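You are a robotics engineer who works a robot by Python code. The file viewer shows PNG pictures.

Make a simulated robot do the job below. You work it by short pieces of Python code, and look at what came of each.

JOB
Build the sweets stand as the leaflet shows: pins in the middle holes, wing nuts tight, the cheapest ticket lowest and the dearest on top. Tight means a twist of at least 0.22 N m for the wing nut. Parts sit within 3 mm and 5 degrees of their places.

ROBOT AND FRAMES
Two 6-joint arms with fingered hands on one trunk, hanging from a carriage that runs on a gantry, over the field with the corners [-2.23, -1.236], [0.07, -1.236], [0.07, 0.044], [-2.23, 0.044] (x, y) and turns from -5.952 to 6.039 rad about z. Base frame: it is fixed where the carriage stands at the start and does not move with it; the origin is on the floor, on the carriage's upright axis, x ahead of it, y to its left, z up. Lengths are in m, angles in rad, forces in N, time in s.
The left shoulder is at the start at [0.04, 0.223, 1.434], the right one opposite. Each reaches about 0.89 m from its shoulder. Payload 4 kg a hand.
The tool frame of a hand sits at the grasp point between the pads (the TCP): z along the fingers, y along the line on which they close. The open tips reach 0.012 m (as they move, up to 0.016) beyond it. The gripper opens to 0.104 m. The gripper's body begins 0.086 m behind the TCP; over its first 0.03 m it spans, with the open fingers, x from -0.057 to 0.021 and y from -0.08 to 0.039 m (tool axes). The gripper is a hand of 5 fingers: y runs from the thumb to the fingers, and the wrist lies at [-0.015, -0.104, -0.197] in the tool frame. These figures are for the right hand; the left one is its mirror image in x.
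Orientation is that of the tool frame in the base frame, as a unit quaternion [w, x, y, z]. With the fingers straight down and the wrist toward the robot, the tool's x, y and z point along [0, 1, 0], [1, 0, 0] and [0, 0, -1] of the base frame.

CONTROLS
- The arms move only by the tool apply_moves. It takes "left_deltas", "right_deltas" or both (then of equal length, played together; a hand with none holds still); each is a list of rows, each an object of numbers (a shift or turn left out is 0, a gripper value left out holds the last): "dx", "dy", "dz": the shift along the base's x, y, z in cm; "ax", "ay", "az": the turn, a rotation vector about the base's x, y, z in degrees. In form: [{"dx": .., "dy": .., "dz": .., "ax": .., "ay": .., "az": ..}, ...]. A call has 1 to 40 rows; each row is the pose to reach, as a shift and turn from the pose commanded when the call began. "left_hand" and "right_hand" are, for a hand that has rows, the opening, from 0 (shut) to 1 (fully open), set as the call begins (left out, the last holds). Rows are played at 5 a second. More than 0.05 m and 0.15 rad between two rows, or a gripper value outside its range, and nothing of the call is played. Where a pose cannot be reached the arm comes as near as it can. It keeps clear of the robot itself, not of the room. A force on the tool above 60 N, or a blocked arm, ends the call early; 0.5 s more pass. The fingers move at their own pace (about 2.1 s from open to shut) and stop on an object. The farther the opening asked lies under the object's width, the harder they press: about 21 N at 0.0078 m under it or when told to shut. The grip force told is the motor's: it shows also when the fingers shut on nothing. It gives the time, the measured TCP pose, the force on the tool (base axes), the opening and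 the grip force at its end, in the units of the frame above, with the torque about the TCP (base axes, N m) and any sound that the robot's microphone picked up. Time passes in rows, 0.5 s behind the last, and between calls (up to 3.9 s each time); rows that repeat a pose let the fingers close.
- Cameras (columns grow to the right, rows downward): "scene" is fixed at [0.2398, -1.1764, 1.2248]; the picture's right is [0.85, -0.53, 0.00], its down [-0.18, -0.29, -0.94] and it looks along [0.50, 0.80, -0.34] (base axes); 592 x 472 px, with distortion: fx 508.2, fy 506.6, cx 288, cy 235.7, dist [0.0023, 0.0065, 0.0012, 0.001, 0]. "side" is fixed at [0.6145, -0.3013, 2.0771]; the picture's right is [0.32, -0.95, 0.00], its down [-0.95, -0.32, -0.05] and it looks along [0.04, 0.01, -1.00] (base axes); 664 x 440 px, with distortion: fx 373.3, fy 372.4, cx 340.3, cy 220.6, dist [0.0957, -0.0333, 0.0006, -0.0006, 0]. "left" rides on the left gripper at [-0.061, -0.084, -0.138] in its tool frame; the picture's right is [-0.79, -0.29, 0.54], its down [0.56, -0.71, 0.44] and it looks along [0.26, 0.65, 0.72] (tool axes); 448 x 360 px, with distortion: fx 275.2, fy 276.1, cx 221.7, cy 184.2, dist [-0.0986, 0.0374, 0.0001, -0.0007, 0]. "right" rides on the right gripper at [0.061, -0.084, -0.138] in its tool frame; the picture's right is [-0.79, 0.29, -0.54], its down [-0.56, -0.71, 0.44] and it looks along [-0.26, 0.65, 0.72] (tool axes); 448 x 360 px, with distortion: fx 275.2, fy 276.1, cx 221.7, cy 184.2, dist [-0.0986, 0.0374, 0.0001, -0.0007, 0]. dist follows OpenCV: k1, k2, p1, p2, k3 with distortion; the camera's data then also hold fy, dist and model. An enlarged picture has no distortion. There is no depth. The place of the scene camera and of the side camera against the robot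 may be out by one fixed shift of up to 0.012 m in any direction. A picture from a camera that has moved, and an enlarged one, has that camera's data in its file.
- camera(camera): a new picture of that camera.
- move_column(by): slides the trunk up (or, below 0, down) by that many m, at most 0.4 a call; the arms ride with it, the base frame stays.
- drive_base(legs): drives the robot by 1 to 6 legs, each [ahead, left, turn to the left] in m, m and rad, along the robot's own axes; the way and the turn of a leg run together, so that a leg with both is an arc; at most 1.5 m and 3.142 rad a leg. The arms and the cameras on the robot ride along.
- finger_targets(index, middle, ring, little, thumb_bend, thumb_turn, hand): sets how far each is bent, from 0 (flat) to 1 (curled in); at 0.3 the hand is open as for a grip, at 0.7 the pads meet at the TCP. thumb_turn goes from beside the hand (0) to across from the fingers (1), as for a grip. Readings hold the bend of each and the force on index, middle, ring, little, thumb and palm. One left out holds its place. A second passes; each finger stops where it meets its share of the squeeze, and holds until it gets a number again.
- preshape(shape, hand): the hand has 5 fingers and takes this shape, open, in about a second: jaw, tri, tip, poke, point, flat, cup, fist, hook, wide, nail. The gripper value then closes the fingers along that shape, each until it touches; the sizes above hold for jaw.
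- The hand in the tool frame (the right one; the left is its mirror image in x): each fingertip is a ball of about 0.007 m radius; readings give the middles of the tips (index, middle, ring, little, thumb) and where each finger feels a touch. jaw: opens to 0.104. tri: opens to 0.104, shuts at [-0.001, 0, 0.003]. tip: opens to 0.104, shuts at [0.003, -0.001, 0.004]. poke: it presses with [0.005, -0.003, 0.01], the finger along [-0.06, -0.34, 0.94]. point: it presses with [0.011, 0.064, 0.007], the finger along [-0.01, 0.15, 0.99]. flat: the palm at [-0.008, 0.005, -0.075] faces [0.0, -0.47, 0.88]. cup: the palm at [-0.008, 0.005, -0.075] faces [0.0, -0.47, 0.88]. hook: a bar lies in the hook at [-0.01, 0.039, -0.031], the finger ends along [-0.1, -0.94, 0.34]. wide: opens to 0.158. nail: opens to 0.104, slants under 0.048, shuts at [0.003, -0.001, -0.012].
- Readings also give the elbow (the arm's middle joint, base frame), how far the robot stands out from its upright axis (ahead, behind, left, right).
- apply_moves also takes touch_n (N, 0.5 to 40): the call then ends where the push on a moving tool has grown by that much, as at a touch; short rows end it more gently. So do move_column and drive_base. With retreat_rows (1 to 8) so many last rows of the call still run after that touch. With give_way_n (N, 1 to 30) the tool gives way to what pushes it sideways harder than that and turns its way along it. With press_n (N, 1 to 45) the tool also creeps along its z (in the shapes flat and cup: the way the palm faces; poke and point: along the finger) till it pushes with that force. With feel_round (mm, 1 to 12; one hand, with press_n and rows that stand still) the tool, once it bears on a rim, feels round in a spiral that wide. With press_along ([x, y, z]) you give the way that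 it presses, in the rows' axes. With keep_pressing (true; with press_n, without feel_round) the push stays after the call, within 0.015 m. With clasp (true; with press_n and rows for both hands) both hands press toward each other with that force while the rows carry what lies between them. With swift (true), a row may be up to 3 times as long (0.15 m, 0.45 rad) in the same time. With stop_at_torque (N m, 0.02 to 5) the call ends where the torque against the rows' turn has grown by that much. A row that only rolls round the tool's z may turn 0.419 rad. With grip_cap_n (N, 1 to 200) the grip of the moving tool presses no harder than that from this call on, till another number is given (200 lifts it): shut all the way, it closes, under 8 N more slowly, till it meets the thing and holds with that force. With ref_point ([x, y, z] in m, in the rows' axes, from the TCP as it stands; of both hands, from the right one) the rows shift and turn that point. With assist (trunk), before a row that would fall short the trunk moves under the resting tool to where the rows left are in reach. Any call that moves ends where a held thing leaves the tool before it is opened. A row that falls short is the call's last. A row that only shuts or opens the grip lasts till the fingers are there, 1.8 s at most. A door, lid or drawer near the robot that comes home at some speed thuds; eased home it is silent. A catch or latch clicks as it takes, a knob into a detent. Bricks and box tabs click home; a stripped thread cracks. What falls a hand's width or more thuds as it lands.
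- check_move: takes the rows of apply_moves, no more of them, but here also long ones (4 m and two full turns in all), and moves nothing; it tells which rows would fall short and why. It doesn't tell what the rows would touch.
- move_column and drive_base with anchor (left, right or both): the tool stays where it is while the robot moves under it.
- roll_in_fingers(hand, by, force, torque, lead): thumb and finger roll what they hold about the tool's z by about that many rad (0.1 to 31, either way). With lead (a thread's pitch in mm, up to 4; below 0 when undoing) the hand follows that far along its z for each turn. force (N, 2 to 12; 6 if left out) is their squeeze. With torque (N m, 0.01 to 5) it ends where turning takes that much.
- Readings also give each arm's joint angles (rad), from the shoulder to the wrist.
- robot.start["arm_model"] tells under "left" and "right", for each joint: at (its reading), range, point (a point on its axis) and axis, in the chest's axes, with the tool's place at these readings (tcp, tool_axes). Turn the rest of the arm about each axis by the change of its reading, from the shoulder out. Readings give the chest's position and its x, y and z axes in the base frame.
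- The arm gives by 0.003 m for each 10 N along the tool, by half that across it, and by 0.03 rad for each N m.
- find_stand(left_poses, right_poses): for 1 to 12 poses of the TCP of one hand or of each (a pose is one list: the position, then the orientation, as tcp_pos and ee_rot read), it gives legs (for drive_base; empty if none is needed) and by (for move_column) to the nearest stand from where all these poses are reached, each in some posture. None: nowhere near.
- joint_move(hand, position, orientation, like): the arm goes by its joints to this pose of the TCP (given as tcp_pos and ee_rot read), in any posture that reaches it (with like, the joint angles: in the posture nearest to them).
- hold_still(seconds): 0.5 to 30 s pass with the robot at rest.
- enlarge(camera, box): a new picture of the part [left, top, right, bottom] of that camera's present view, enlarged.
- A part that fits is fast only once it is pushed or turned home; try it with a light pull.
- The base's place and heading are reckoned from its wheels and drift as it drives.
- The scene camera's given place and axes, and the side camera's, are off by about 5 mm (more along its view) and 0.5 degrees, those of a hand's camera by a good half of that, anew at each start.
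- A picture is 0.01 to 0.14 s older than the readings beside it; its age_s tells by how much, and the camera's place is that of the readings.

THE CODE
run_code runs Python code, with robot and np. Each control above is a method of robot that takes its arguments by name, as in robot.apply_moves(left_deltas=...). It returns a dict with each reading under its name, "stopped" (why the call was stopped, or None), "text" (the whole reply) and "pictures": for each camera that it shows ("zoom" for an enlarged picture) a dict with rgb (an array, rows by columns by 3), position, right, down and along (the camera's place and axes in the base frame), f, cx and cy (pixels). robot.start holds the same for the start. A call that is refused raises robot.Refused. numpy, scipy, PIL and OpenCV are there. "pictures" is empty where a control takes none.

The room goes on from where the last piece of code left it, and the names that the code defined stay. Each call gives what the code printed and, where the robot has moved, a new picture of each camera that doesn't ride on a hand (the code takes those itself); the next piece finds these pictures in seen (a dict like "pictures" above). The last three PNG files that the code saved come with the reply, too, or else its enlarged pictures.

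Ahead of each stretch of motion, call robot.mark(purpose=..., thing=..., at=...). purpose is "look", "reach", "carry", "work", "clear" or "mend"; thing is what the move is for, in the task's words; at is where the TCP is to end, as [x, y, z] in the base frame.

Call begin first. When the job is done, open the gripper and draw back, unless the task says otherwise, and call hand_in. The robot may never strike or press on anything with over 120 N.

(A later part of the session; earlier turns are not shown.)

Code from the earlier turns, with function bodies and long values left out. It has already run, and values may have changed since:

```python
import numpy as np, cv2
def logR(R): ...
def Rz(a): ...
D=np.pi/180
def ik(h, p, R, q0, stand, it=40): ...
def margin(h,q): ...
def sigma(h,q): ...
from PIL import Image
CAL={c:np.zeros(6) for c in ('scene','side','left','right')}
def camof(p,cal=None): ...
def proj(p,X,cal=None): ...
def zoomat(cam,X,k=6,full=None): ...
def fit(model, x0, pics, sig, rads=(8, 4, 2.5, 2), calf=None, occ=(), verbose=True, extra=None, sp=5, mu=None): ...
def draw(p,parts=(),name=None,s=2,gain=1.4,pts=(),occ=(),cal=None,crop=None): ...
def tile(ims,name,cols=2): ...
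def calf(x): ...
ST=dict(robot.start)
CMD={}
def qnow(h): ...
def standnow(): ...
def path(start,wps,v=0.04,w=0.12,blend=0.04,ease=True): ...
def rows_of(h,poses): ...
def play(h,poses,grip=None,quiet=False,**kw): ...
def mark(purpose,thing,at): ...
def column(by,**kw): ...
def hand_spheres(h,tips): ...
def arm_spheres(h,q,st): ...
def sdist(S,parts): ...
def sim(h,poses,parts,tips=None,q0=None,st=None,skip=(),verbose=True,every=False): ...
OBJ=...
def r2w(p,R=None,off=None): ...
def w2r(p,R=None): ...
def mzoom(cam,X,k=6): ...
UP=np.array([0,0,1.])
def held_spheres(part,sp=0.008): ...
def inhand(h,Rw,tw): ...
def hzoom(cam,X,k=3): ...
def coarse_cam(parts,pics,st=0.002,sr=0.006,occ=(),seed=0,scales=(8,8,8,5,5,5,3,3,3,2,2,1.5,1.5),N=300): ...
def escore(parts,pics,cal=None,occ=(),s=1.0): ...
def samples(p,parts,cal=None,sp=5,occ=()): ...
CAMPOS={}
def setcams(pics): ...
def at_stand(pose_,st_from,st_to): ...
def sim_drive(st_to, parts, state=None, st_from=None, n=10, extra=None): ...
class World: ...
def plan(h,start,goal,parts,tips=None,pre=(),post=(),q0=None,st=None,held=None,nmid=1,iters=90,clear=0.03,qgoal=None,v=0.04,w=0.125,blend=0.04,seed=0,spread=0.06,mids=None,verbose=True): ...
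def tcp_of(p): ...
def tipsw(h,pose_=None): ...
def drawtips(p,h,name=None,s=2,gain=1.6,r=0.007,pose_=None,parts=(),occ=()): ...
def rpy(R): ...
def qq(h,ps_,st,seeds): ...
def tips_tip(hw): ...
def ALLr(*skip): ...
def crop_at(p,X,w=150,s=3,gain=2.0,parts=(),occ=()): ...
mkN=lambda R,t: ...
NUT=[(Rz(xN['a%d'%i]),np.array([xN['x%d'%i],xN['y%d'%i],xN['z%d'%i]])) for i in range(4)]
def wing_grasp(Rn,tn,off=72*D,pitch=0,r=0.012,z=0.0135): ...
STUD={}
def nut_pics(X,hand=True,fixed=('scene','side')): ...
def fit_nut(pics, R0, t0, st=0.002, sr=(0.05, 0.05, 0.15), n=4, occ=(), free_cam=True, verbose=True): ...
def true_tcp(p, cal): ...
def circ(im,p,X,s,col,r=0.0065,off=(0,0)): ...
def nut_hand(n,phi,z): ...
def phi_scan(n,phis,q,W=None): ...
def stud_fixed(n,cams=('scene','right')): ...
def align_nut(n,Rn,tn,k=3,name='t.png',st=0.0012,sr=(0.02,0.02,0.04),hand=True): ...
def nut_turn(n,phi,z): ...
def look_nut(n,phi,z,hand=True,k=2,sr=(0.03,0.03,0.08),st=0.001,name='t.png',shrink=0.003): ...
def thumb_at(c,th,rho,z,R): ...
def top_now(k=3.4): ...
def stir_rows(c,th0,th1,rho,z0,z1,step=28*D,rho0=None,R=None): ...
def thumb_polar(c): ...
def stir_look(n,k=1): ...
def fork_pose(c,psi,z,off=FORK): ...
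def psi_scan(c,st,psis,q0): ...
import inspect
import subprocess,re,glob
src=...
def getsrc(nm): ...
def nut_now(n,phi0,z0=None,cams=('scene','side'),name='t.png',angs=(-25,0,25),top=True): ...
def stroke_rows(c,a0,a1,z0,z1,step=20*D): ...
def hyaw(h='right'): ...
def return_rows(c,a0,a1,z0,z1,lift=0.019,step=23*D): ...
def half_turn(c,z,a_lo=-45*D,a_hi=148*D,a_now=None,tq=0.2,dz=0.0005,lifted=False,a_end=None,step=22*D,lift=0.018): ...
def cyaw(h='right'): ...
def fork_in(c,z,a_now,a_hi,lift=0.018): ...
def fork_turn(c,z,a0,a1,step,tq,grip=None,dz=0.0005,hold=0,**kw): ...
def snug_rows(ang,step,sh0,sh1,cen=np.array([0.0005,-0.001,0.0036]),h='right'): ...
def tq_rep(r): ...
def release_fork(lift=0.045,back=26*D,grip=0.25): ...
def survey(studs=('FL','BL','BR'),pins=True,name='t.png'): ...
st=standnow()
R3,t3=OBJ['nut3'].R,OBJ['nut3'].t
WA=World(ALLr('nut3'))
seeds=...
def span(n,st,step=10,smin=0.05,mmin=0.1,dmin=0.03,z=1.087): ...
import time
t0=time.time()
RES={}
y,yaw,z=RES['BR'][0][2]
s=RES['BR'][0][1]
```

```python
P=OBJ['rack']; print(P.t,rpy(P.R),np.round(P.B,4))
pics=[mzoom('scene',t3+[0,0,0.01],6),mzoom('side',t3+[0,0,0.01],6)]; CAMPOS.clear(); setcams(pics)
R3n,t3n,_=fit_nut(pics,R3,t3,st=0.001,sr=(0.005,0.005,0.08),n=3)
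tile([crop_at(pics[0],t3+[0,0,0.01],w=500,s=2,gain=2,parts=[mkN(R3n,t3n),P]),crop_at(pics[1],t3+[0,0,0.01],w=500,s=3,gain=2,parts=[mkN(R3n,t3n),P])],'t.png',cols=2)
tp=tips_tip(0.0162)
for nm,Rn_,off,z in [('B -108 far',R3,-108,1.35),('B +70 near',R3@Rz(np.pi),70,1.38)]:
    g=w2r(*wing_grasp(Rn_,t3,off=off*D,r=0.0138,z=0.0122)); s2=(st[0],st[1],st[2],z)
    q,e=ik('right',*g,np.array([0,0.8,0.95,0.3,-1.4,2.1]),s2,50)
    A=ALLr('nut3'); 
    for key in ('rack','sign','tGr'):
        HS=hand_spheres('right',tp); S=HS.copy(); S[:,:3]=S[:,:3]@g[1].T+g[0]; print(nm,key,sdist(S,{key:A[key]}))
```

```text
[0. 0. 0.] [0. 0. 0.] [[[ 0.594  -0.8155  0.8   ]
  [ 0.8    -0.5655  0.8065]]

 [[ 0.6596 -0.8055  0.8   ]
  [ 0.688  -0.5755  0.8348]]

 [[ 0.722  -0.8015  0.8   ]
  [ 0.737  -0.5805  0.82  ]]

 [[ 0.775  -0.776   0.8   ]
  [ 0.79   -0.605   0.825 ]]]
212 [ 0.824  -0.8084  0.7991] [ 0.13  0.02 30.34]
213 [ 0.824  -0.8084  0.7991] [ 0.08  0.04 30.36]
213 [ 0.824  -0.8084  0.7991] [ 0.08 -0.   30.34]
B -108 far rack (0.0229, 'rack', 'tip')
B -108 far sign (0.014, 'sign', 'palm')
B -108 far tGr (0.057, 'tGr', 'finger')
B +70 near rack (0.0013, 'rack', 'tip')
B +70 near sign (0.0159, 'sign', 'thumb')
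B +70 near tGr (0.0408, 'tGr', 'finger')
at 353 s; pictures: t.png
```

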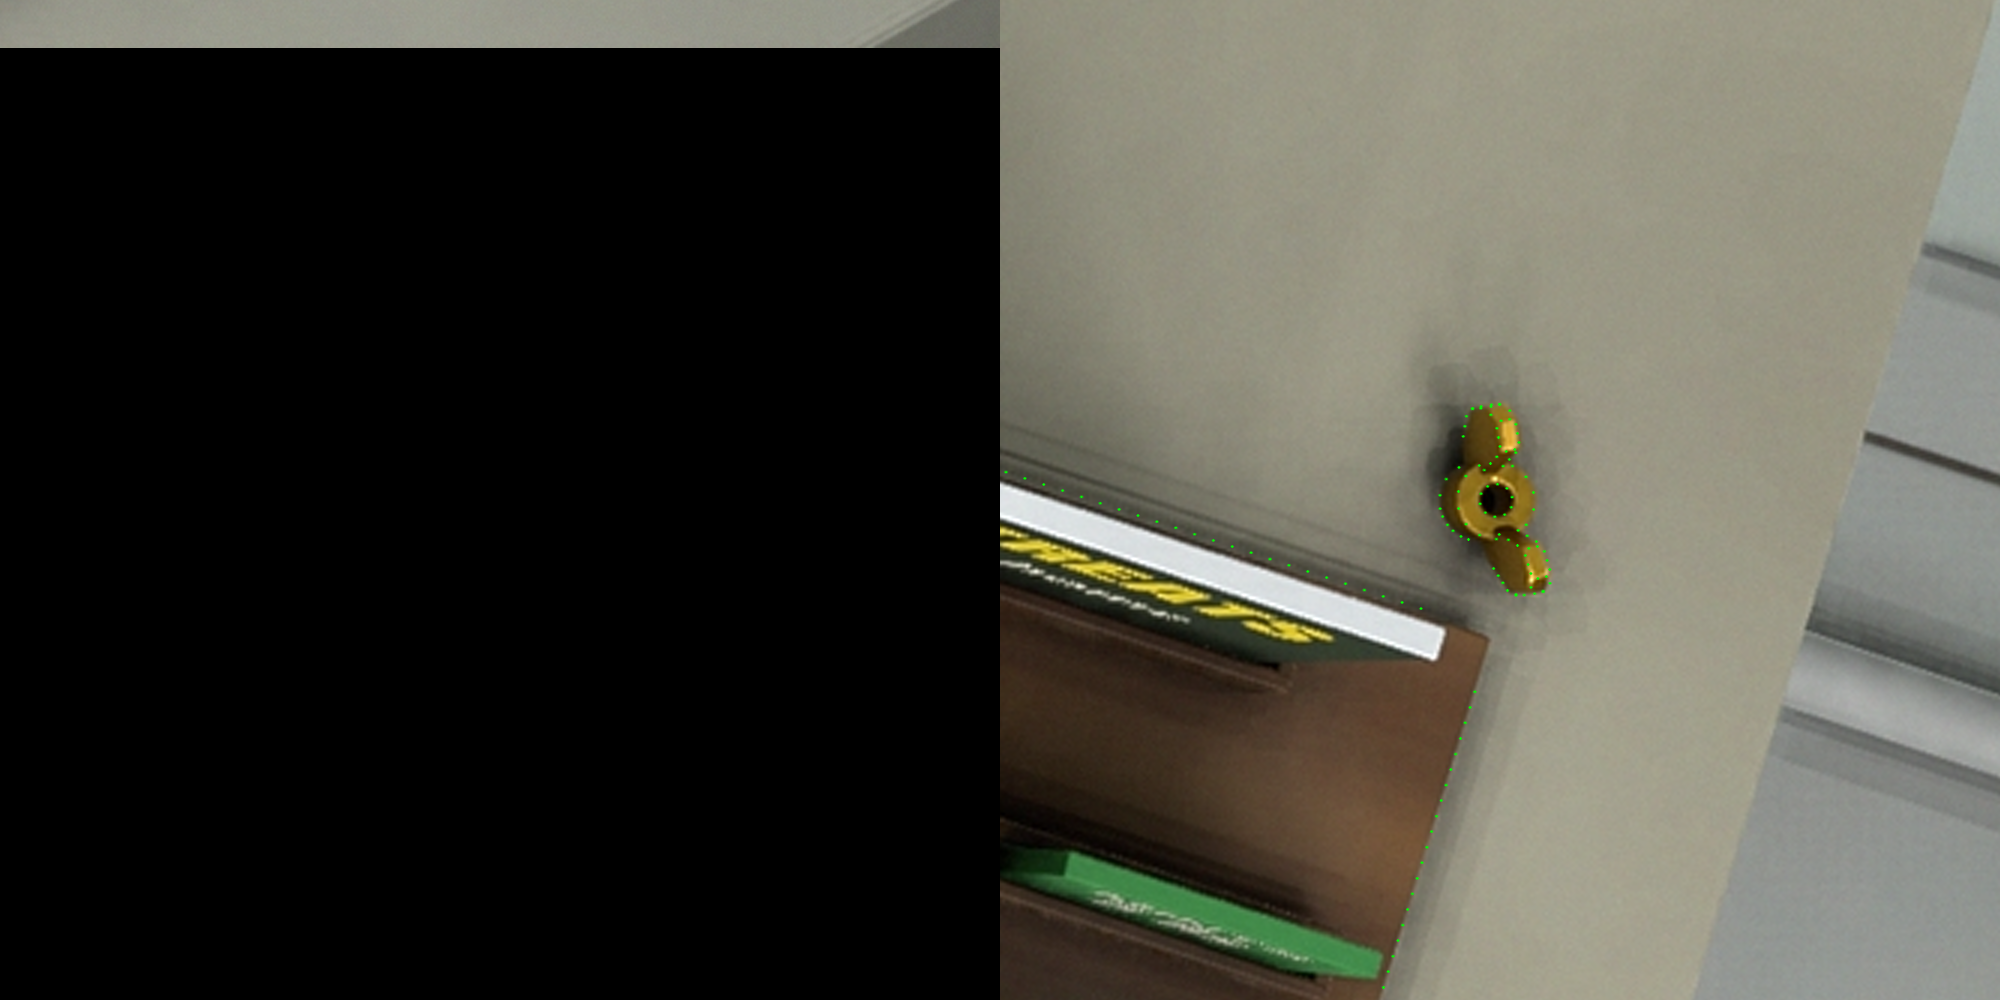

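```python
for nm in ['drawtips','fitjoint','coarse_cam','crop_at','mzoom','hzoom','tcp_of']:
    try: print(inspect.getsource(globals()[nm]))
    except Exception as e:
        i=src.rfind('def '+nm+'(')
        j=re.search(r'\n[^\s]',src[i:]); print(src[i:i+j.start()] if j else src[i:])
OFF3=-116
g3=w2r(*wing_grasp(R3,t3,off=OFF3*D,r=0.0138,z=0.0125)); st=standnow()
for z in (1.33,1.35,1.37):
    s2=(st[0],st[1],st[2],z); q,e=ik('right',*g3,np.array([0,0.8,0.95,0.3,-1.4,2.1]),s2,50); print(z,q.round(2),e,sigma('right',q),margin('right',q))
    sim('right',[g3],ALLr('nut3','table','table2'),tips=tp,q0=q,st=s2)
ZC=1.345; dz=st[3]-ZC
hov=(g3[0]+[0,0,0.035+dz],g3[1]); qg,e=ik('right',*hov,np.array([0,0.8,0.95,0.3,-1.4,2.1]),st,50); print(qg,e)
ps,qe=plan('right',CMD['right'],hov,ALLr(),tips=tp,qgoal=qg,nmid=1,iters=60,v=0.045,w=0.14)
```

```text
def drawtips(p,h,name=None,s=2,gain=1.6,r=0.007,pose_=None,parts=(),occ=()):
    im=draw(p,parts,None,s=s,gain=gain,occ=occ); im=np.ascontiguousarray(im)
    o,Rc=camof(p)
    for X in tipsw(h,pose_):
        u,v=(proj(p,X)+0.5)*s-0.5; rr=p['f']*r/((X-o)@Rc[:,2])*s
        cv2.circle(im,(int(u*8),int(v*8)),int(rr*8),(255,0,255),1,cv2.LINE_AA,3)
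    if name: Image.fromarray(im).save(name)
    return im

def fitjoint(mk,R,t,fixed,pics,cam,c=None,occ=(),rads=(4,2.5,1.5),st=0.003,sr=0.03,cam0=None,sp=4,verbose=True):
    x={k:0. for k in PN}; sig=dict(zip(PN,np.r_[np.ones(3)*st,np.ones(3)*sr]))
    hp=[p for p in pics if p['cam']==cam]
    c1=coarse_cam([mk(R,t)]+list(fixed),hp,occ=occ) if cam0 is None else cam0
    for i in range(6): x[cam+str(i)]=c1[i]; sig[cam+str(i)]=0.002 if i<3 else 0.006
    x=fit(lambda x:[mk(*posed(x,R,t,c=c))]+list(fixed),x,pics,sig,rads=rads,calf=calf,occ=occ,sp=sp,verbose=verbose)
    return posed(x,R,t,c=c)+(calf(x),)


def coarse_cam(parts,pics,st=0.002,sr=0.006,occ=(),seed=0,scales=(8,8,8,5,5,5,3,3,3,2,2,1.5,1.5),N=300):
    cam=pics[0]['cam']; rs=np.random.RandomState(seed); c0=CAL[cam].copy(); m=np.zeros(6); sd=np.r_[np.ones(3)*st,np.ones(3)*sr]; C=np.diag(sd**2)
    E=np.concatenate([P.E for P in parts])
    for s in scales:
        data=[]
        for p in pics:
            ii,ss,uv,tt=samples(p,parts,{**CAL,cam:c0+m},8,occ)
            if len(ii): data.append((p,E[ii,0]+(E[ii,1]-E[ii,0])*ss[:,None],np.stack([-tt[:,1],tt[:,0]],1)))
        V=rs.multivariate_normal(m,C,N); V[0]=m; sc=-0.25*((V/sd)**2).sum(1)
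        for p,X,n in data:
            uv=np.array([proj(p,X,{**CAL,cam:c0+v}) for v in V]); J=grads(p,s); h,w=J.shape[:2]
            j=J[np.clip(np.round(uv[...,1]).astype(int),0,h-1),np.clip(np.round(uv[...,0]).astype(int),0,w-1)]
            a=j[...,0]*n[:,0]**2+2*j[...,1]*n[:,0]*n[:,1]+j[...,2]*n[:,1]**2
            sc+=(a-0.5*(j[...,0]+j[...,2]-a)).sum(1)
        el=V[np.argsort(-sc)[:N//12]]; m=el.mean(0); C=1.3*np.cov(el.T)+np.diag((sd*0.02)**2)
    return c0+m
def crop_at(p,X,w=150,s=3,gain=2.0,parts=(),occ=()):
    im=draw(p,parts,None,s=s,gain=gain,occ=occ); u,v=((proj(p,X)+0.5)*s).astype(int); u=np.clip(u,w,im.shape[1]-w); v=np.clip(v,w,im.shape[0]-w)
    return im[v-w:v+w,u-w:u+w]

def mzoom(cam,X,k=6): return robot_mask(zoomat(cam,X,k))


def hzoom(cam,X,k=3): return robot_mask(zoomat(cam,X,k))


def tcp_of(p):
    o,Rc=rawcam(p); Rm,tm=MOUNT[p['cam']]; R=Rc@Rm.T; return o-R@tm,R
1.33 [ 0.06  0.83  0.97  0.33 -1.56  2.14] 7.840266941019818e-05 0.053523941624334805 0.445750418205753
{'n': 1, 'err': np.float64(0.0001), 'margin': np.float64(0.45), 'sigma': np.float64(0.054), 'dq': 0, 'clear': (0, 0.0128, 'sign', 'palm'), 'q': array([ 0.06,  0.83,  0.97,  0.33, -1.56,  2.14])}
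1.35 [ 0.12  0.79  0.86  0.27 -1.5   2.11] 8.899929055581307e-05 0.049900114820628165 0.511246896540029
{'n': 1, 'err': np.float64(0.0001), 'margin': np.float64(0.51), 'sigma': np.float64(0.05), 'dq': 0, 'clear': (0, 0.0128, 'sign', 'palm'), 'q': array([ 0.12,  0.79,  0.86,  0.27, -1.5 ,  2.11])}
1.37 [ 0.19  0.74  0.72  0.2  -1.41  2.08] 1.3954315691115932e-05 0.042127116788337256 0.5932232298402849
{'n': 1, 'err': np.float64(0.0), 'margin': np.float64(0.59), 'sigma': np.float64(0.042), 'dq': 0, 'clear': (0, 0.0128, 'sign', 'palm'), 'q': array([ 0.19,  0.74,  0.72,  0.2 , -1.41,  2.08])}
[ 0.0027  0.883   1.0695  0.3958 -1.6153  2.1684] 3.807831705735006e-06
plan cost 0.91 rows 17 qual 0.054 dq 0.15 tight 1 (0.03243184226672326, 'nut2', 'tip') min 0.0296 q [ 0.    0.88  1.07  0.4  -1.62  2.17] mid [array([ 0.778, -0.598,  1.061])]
at 353 s; pictures: none, as the robot has not moved
```

```python
OFF3=-113; ZC=1.335; dz=st[3]-ZC
g3=w2r(*wing_grasp(R3,t3,off=OFF3*D,r=0.0138,z=0.0125))
hov=(g3[0]+[0,0,0.035+dz],g3[1]); qg,e=ik('right',*hov,np.array([0,0.8,0.95,0.3,-1.4,2.1]),st,50)
ps,qe=plan('right',CMD['right'],hov,ALLr(),tips=tp,qgoal=qg,nmid=1,iters=60,v=0.045,w=0.14)
cm=robot.check_move(right_deltas=rows_of('right',ps)); print(cm['text'][:300])
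sim_drive((st[0],st[1],st[2],ZC),ALLr(),state={'right':(qe,tp)})
mark('reach','wing nut',g3[0])
r=play('right',ps)
if not r['stopped']:
    r=column(-dz)
def locate(fixed,X,occ=(),name='t.png',h='right',n=3,k=2.2,cams=('scene',)):
    # true pose of the hand from its own camera's view of known things
    hp=hzoom(h,X,k); CAMPOS.clear(); setcams([hp]); best=None
    parts=fixed()
    for s in range(n):
        c1=coarse_cam(parts,[hp],st=0.003,sr=0.002,occ=occ,seed=s,N=200)
        x={h+str(i):c1[i] for i in range(6)}; sig={h+str(i):(0.002 if i<3 else 0.002) for i in range(6)}
        x=fit(lambda x:parts,x,[hp],sig,rads=(3,2,1.5),calf=calf,occ=occ,sp=4,verbose=False); cal=calf(x)
        sc=escore(parts,[hp],cal,occ); pt,Rt=true_tcp(hp,cal); pc,Rc=r2w(*CMD[h])
        print(round(sc),'true-cmd mm',((pt-pc)*1000).round(2),'deg',np.degrees(logR(Rt@Rc.T)).round(2))
        if best is None or sc>best[0]: best=(sc,pt,Rt,cal)
    _,pt,Rt,cal=best; ims=[draw(hp,parts,None,s=2,gain=1.8,cal=cal,occ=occ)[:720,:896]]
    for c in cams:
        p=mzoom(c,pt,6); ims.append(cv2.resize(drawtips(p,h,s=2,gain=2,pose_=w2r(pt,Rt)),(896,720)))
    tile(ims,name,cols=2); return pt,Rt
pt,Rt=locate(lambda:[mkN(R3,t3),OBJ['rack']],t3+[0,0,0.01],occ=[OBJ['sign']])
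```

```text
plan cost 0.90 rows 17 qual 0.054 dq 0.15 tight 1 (0.03124656487873543, 'nut2', 'tip') min 0.0301 q [-0.06  0.92  1.15  0.44 -1.61  2.17] mid [array([ 0.764, -0.586,  1.068])]
every row is in reach
right fingertips at the last pose, as now bent (base frame): [[0.838, -0.812, 1.029], [0.819, -0.795, 1.081], [0.803, -0.794, 1.089], [0.787, -0.793, 1.096], [0.827, -0.781, 1.031]]
drive left (0.5243, 'red', 'finger') ends [ 0.0473 -0.0903  0.9908]
drive right (0.0256, 'nut3', 'tip') ends [ 0.829  -0.7981  0.8501]
t=356.7 right p [ 0.8299 -0.7971  1.0331] err mm [ 0.9  0.9 -1.3] deg [-0.03  0.46 -0.79] F [-0.6, -0.7, -0.1] T [0.02, -0.02, 0.0] w 0.0161 g 0.1 ff [0.1, 0.1, 0.0, 0.0, 0.0, 0.1] q [-0.03  0.9   1.12  0.42 -1.62  2.15] chest z 1.5193 stopped None
    {"right joints allow a turn about the tool's z of": [0.524, -1.047]}
stand [ 0.0661 -0.5931  0.9982  1.3362] None
21 true-cmd mm [-4.35 -1.52  3.7 ] deg [-0.19 -0.09 -0.09]
21 true-cmd mm [-4.04 -1.12  4.26] deg [-0.21 -0.03 -0.02]
21 true-cmd mm [-4.68  2.08  2.92] deg [-0.1  -0.09 -0.14]
at 360 s; pictures: scene, side, t.png
```

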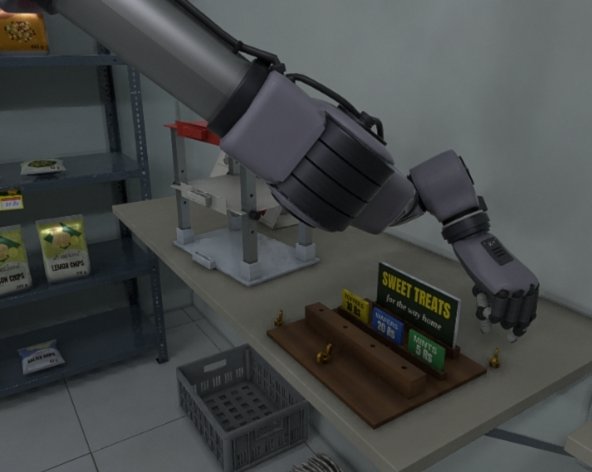

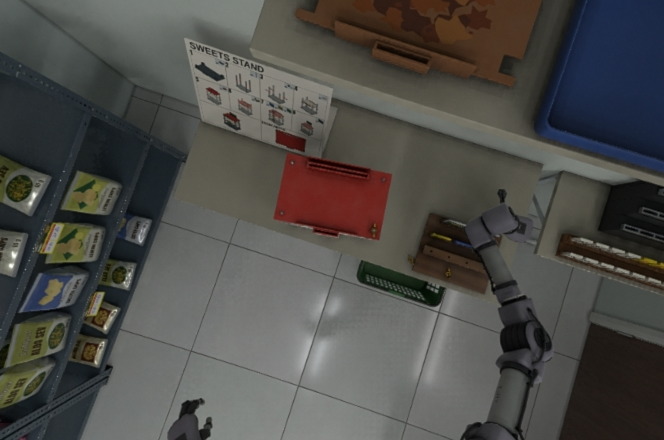

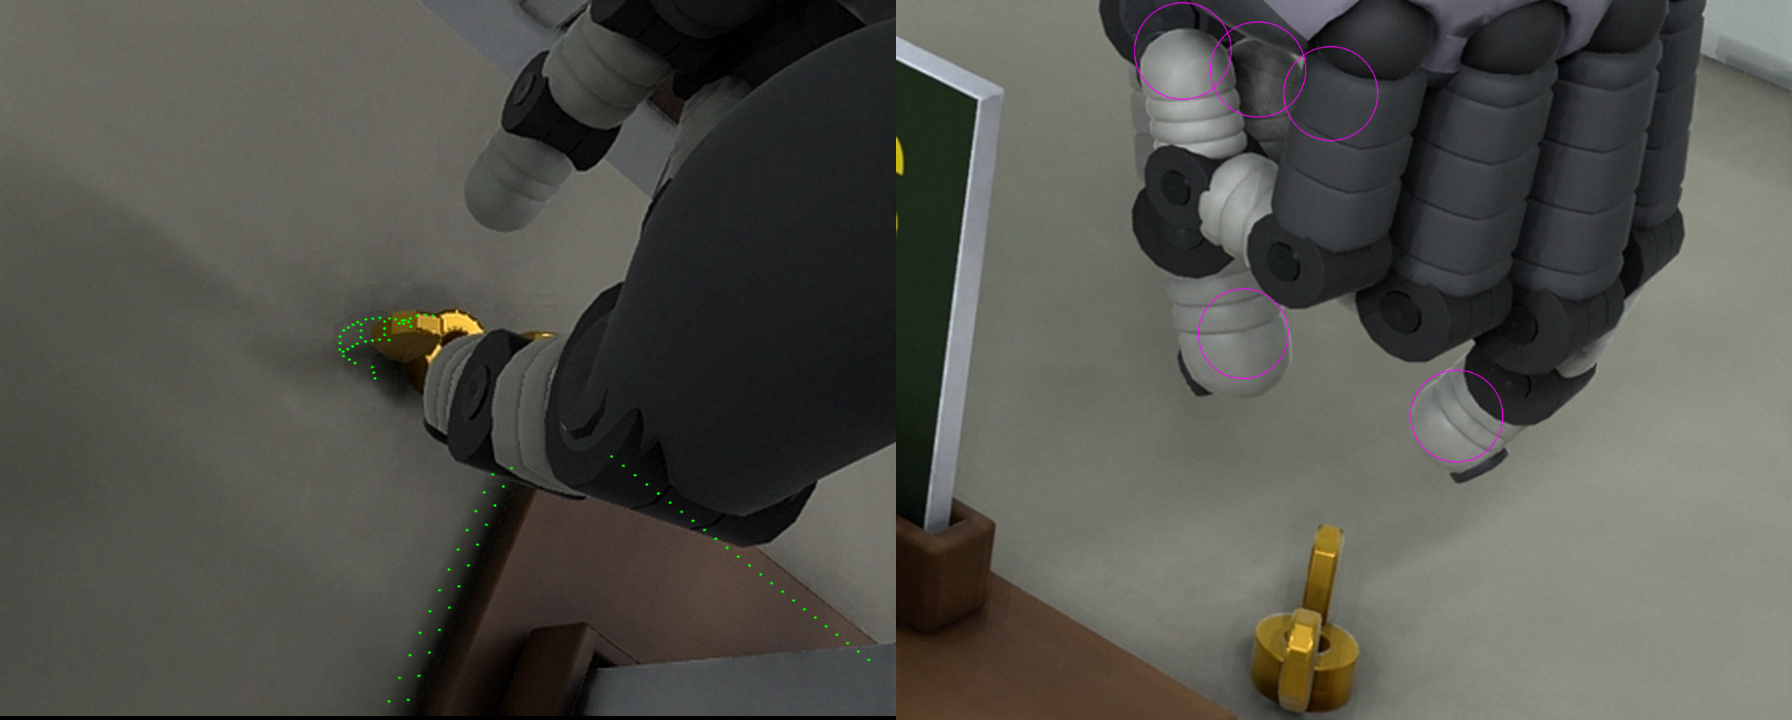

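```python
from scipy import ndimage as ndi
def tips_in_scene(h='right',cam='scene',idx=(0,4),arc=(-20,200),r=0.007,rng=0.006,base=None):
    # shift of the hand across the view, from the outline of its fingertips
    base=CMD[h] if base is None else base
    T=tipsw(h,base)[list(idx)]; p=zoomat(cam,T.mean(0),6); o,Rc=camof(p)
    v=T.mean(0)-o; v/=np.linalg.norm(v); e1=np.cross(v,UP); e1/=np.linalg.norm(e1); e2=np.cross(v,e1)
    g=p['rgb'].astype(float); gx=np.stack([ndi.gaussian_filter(g[...,c],1.2,order=(0,1)) for c in range(3)],-1); gy=np.stack([ndi.gaussian_filter(g[...,c],1.2,order=(1,0)) for c in range(3)],-1)
    a=np.radians(np.arange(arc[0],arc[1],4)); N=np.stack([np.cos(a),np.sin(a)],1); res=[]
    G=np.arange(-rng,rng+1e-9,0.0002); S=np.zeros((len(idx),len(G),len(G)))
    for k,X in enumerate(T):
        u0=proj(p,X); du=(proj(p,X+e1*0.001)-u0)*1000; dv=(proj(p,X+e2*0.001)-u0)*1000
        for i,x in enumerate(G):
            U=u0+(x+r*N[None,:,:1])*du+(G[:,None,None]+r*N[None,:,1:])*dv
            n=N[:,:1]*du+N[:,1:]*dv; n/=np.linalg.norm(n,axis=1,keepdims=True)
            s=0
            for c in range(3):
                s=s+(ndi.map_coordinates(gx[...,c],[U[...,1],U[...,0]],order=1)*n[:,0]+ndi.map_coordinates(gy[...,c],[U[...,1],U[...,0]],order=1)*n[:,1])**2
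            S[k,i]=np.minimum(np.sqrt(s),4).mean(1)
        i,j=np.unravel_index(S[k].argmax(),S[k].shape); res.append((round(G[i]*1000,1),round(G[j]*1000,1),round(S[k].max(),2)))
    St=ndi.gaussian_filter(S.sum(0),1.5); i,j=np.unravel_index(St.argmax(),St.shape); print('tips',res,'joint',round(G[i]*1000,1),round(G[j]*1000,1))
    return G[i]*e1+G[j]*e2,v,p
d0,v,psn=tips_in_scene(); print((d0*1000).round(2),v.round(3))
hp=hzoom('right',t3+[0,0,0.01],3); hp['sph'][:,3]-=0.003; CAMPOS.clear(); setcams([hp])
pr,Rr_=r2w(*tcp_of(hp)); pc,Rc_=r2w(*CMD['right']); print('reading-cmd',((pr-pc)*1000).round(2),np.degrees(logR(Rr_@Rc_.T)).round(2))
def as_seen(hp,d,Rw,tw,h='right'):
    # where a thing appears to the picture's own camera pose if the hand truly is at CMD+d
    pr,Rr_=r2w(*tcp_of(hp)); pc,Rc_=r2w(*CMD[h]); Q=Rr_@Rc_.T
    return Q@Rw,pr+Q@(tw-pc-d)
out=[]
for lam in np.arange(-0.008,0.0081,0.001):
    d=d0+v*lam; Ra,ta=as_seen(hp,d,R3,t3); out.append((escore([mkN(Ra,ta)],[hp]),lam,d)); print(round(lam*1000),(d*1000).round(1),round(out[-1][0],1))
sc,lam,d=max(out,key=lambda a:a[0]); Ra,ta=as_seen(hp,d,R3,t3)
tile([draw(hp,[mkN(Ra,ta)],None,s=2,gain=1.8)[:720,:896],cv2.resize(drawtips(psn,'right',s=2,gain=2,pose_=w2r(pc+d,Rc_)),(896,720))],'t.png',cols=2)
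```

```text
tips [(np.float64(0.2), np.float64(-1.0), np.float64(2.65)), (np.float64(-1.4), np.float64(1.4), np.float64(2.7))] joint -1.4 1.4
[-1.31  0.83 -1.23] [ 0.743  0.466 -0.481]
reading-cmd [-3.07 -0.69  0.28] [-0.21 -0.09 -0.06]
-8 [-7.3 -2.9  2.6] 25.6
-7 [-6.5 -2.4  2.1] 22.4
-6 [-5.8 -2.   1.7] 20.3
-5 [-5.  -1.5  1.2] 24.6
-4 [-4.3 -1.   0.7] 25.6
-3 [-3.5 -0.6  0.2] 22.9
-2 [-2.8 -0.1 -0.3] 24.3
-1 [-2.1  0.4 -0.7] 35.0
0 [-1.3  0.8 -1.2] 37.3
1 [-0.6  1.3 -1.7] 23.8
2 [ 0.2  1.8 -2.2] 17.5
3 [ 0.9  2.2 -2.7] 17.0
4 [ 1.7  2.7 -3.2] 17.8
5 [ 2.4  3.2 -3.6] 9.0
6 [ 3.1  3.6 -4.1] 7.4
7 [ 3.9  4.1 -4.6] 8.3
8 [ 4.6  4.6 -5.1] 13.4
at 360 s; pictures: t.png
```

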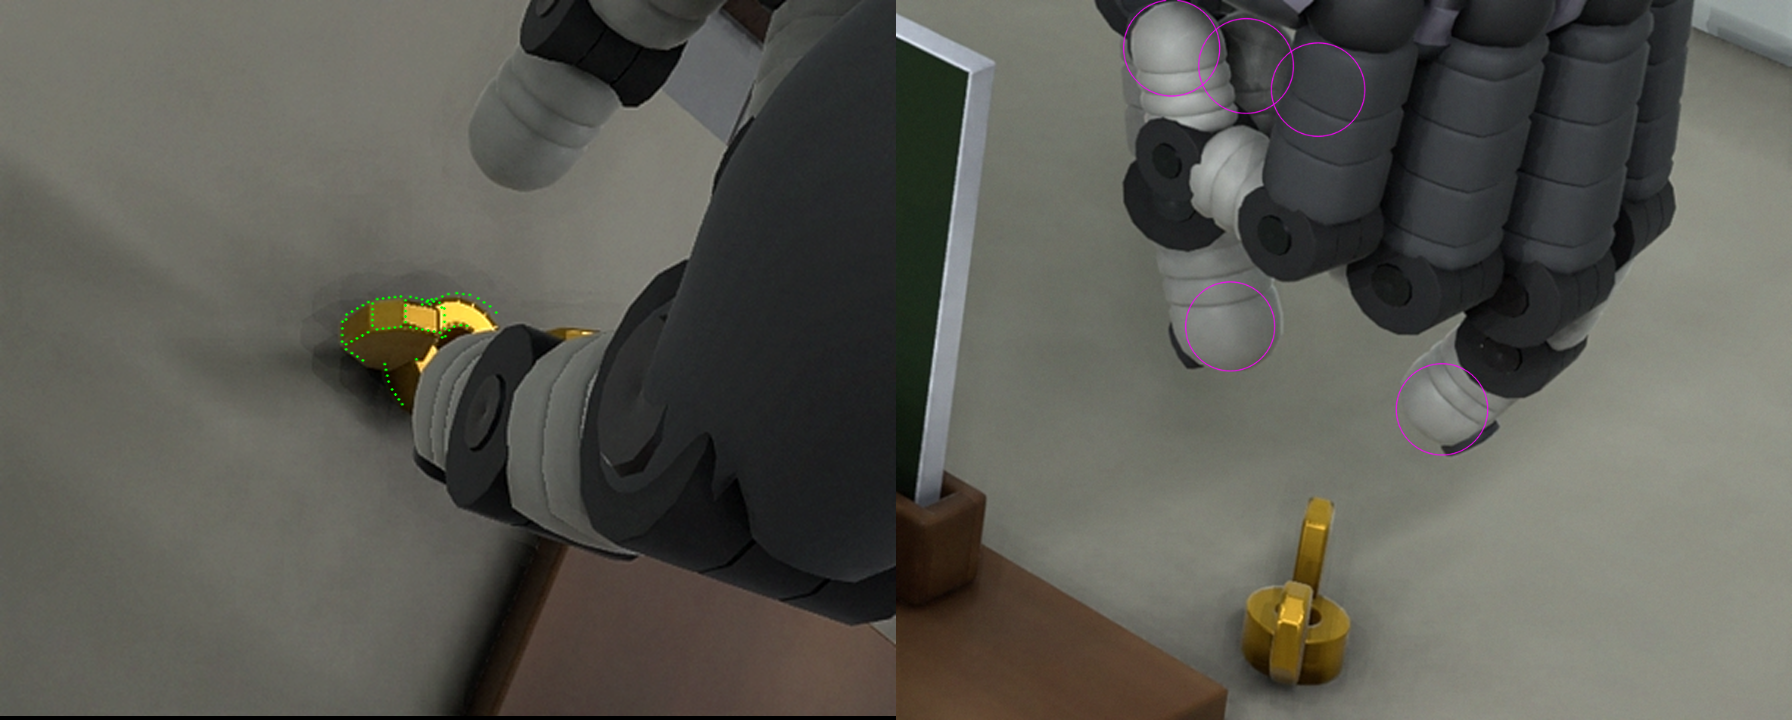

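```python
d=np.array([-0.0013,0.0004,-0.0005]); g=(g3[0]-d,g3[1])
ps=path(CMD['right'],[(g[0]+[0,0,0.02],g[1]),g],v=0.012,blend=0.008)
r=play('right',ps,touch_n=6)
if not r['stopped']:
    r=play('right',[g]*3,grip=0.0,grip_cap_n=8)
    print(ST['right_fingertips'][0],ST['right_fingertips'][4],ST.get('right_touch'))
    mark('carry','wing nut',fork_pose(STUD['BR'],100*D,1.10)[0])
    r=play('right',[(g[0]+[0,0,z],g[1]) for z in (0.004,0.011,0.02,0.03)])
    pics=nut_pics(t3+[0,0,0.04],fixed=('scene',))
    for p in pics: p['sph'][:,3]-=0.002
    Rn,tn,cal=fit_nut(pics,R3@Rz(6*D),t3+[0,0,0.03],n=4,st=0.0015,sr=(0.05,0.05,0.1))
    tile([crop_at(pics[0],tn+[0,0,0.01],w=400,s=3,gain=2,parts=[mkN(Rn,tn)]),draw(pics[1],[mkN(Rn,tn)],None,s=3,gain=1.8,cal=cal)[140:940,270:1070]],'t.png',cols=2)
```

```text
t=361.4 right p [ 0.8299 -0.798   0.8156] err mm [-0.4  0.4  0. ] deg [ 0.02 -0.34 -0.11] F [0.0, -0.4, -0.5] T [-0.02, -0.01, 0.0] w 0.0161 g 0.0 ff [0.0, 0.1, 0.0, 0.1, 0.0, 0.1] q [ 0.03  0.83  0.99  0.32 -1.53  2.12] chest z 1.3362 stopped None
    {"right joints allow a turn about the tool's z of": [0.349, -1.745]}
t=362.9 right p [ 0.83   -0.7979  0.8158] err mm [-0.3  0.5  0.2] deg [ 0.03 -0.46 -0.11] F [-0.9, 0.3, 0.2] T [-0.01, 0.02, 0.0] w 0.0 g 7.9 ff [7.3, 0.1, 0.1, 0.0, 7.5, 0.1] q [ 0.03  0.83  0.99  0.32 -1.53  2.12] chest z 1.3362 stopped None
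    {'left_mean force': [0.01, -0.13, -0.01], 'right_mean force': [-0.15, 0.01, 0.03], 'right_touch': [[0.0032, 0.0005, 0.0039], None, None, None, [0.0021, -0.0036, 0.0028]], "right joints allow a turn about the tool's z of": [0.349, -1.745]}
[0.0053, 0.0044, 0.0037] [-0.0013, -0.0075, 0.0027] [[0.0032, 0.0005, 0.0039], None, None, None, [0.0021, -0.0036, 0.0028]]
t=364.2 right p [ 0.8286 -0.7989  0.8467] err mm [-1.7 -0.5  1.1] deg [-0.21 -0.36 -0.11] F [1.0, 0.1, -0.1] T [-0.02, 0.02, 0.0] w 0.0 g 7.6 ff [7.9, 0.0, 0.0, 0.0, 7.7, 0.0] q [-0.06  0.91  1.14  0.42 -1.6   2.17] chest z 1.3361 stopped None
    {'right_touch': [[0.0038, 0.0012, 0.0039], None, None, None, [0.0023, -0.0026, 0.003]], "right joints allow a turn about the tool's z of": [0.524, -1.222]}
114 [ 0.8249 -0.8096  0.8286] [ 4.62 -1.55 38.63]
114 [ 0.8249 -0.8096  0.8286] [ 4.63 -1.54 38.62]
115 [ 0.8246 -0.8098  0.8288] [ 4.65 -1.57 38.63]
114 [ 0.8249 -0.8097  0.8286] [ 4.56 -1.61 38.63]
at 364 s; pictures: scene, side, t.png
```

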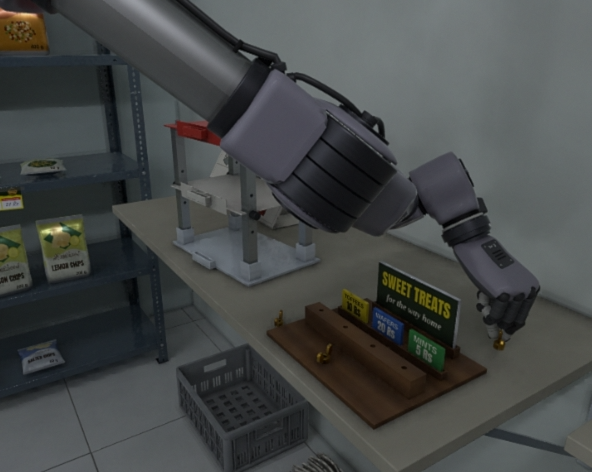

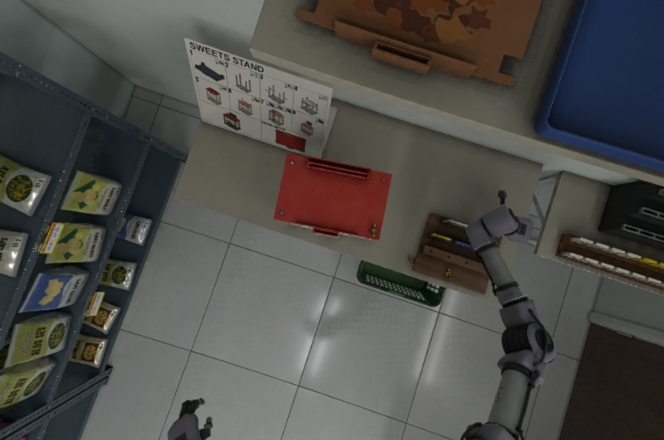

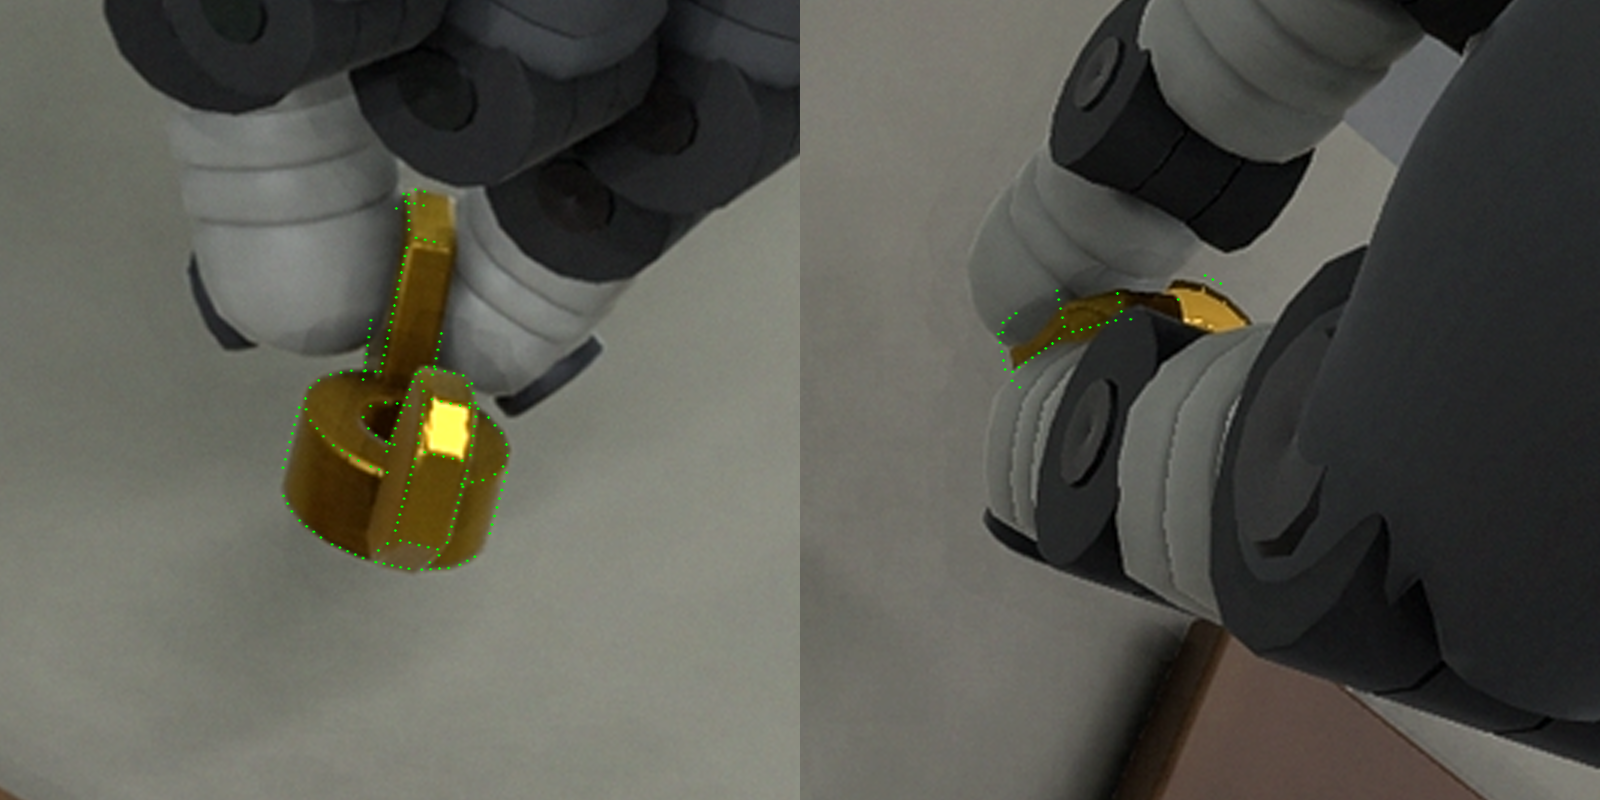

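```python
hp=zoomat('right',tn+[0,0,0.01],6); sp=mzoom('scene',tn+[0,0,0.01],6); CAMPOS.clear(); setcams([hp,sp])
print(hp.keys())
hpn=dict(hp); 
Image.fromarray(draw(hpn,[mkN(Rn,tn)],None,s=3,gain=1.8,cal=cal)).save('t.png')
pt,Rt=true_tcp(hp,cal); pc,Rc_=r2w(*CMD['right']); print(((pt-pc)*1000).round(2),cal['right'],CAL['right'])
print('in hand', (Rt.T@(tn-pt)*1000).round(2), (Rc_.T@(tn-pc)*1000).round(2))
d0,v,psn=tips_in_scene(); print(d0*1000)
```

```text
dict_keys(['position', 'right', 'down', 'along', 'f', 'cx', 'cy', 'age_s', 'rgb', 'cam', 'stand'])
[-2.2   0.22 -1.41] [-0.0036  0.0014 -0.0025 -0.0008  0.0009 -0.0033] [-0.0025  0.0005 -0.002  -0.001   0.001  -0.003 ]
in hand [-8.36  5.81 15.32] [-10.43   5.29  16.78]
tips [(np.float64(-0.2), np.float64(2.8), np.float64(3.32)), (np.float64(-1.8), np.float64(0.4), np.float64(3.47))] joint -1.6 1.8
[-1.5878  0.8925 -1.5755]
at 364 s; pictures: t.png
```

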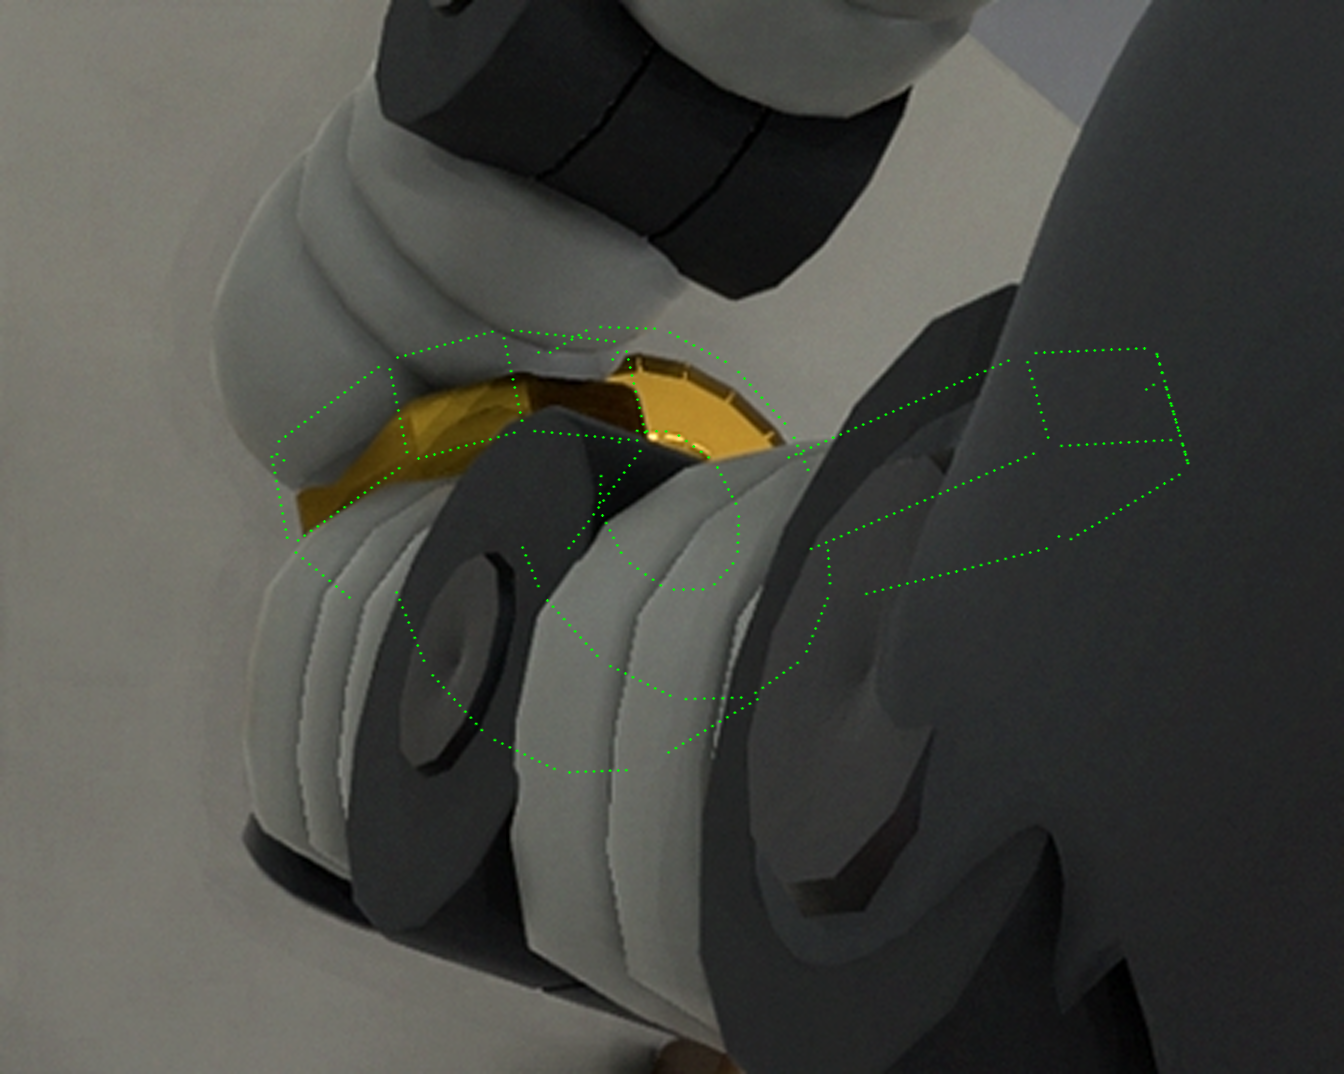

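```python
def nut_ray(hp,Rn,tn,cal,du,dv,s=3,name='t.png'):
    # slide the model across the hand picture till it fits the gold outline; give the nut's origin in the raw camera's axes
    o,Rc=camof(hp,cal); z=(tn+[0,0,0.01]-o)@Rc[:,2]; t=tn+Rc@np.array([du,dv,0])/s*z/hp['f']
    rgb=hp['rgb'].astype(float); gold=(rgb[...,0]>1.9*rgb[...,2]+6)&(rgb[...,1]>1.4*rgb[...,2]); near=ndi.binary_dilation(gold,iterations=4)
    P=mkN(Rn,t); ii,ss,uv,tt=samples(hp,[P],cal,1.5,()); X=P.E[ii,0]+(P.E[ii,1]-P.E[ii,0])*ss[:,None]
    k=near[np.clip(uv[:,1].round().astype(int),0,359),np.clip(uv[:,0].round().astype(int),0,447)]; uv=uv[k]; n=np.stack([-tt[k,1],tt[k,0]],1)
    g=np.log(rgb+8); gx=np.stack([ndi.gaussian_filter(g[...,c],1,order=(0,1)) for c in range(3)],-1); gy=np.stack([ndi.gaussian_filter(g[...,c],1,order=(1,0)) for c in range(3)],-1)
    best=(-1,)
    for a in np.arange(-4,4.1,0.25):
        for b in np.arange(-4,4.1,0.25):
            U=uv+[a,b]; sc=np.sqrt(sum((ndi.map_coordinates(gx[...,c],[U[:,1],U[:,0]],order=1)*n[:,0]+ndi.map_coordinates(gy[...,c],[U[:,1],U[:,0]],order=1)*n[:,1])**2 for c in range(3))); sc=np.sqrt(sc).mean()
            if sc>best[0]: best=(sc,a,b)
    print('ray fit',np.round(best,2),k.sum()); t=t+Rc@np.array([best[1],best[2],0])*z/hp['f']
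    Image.fromarray(draw(hp,[mkN(Rn,t)],None,s=3,gain=1.8,cal=cal)).save(name)
    pt,Rt=true_tcp(hp,cal); return Rt.T@Rn,Rt.T@(t-pt)
relc=nut_ray(hp,Rn,tn,cal,8,27); print(relc[1]*1000)
rel=inhand('right',Rn,tn); rel=(rel[0],relc[1]); print(rel[1]*1000)
SBR=(0.066,-0.47,1.0,1.53); print(span('BR',SBR,step=5),span('FL',SBR,step=5))
st=standnow(); qh=qnow('right'); held=held_spheres(mkN(*rel))
sim_drive((st[0],st[1],st[2],1.53),ALLr('nut3'),extra={'right':held})
sim_drive(SBR,ALLr('nut3'),st_from=(st[0],st[1],st[2],1.53),extra={'right':held})
s0=at_stand(CMD['right'],st,SBR)
for psi in (95,100,105):
    goal=nut_hand('BR',(psi+121)*D,1.090); q,e=ik('right',*goal,np.array([0.3,0.8,1.1,1.4,-1.3,-1.2]),SBR,50); print(psi,q.round(2),round(e,4),round(sigma('right',q),3),round(margin('right',q),2))
```

```text
ray fit [0.49 0.   0.25] 144
[-9.1698  5.1712 15.6046]
[-9.1698  5.1712 15.6046]
[108.75, -86.25] [146.25, -61.25]
drive left (0.5241, 'red', 'finger') ends [ 0.0475 -0.0898  1.1854]
drive right (0.0277, 'sign', 'finger') ends [ 0.8288 -0.7976  1.0397]
drive left (0.5224, 'goods', 'finger') ends [0.0465 0.0333 1.1854]
drive right (0.1313, 'sign', 'held') ends [ 0.829  -0.6732  1.0397]
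95 [ 0.21  0.93  1.28  1.51 -1.18 -0.99] 0.0 0.065 0.83
100 [ 0.28  0.91  1.21  1.51 -1.27 -1.1 ] 0.0 0.062 0.74
105 [ 0.35  0.88  1.13  1.5  -1.36 -1.21] 0.0 0.058 0.65
at 364 s; pictures: t.png
```

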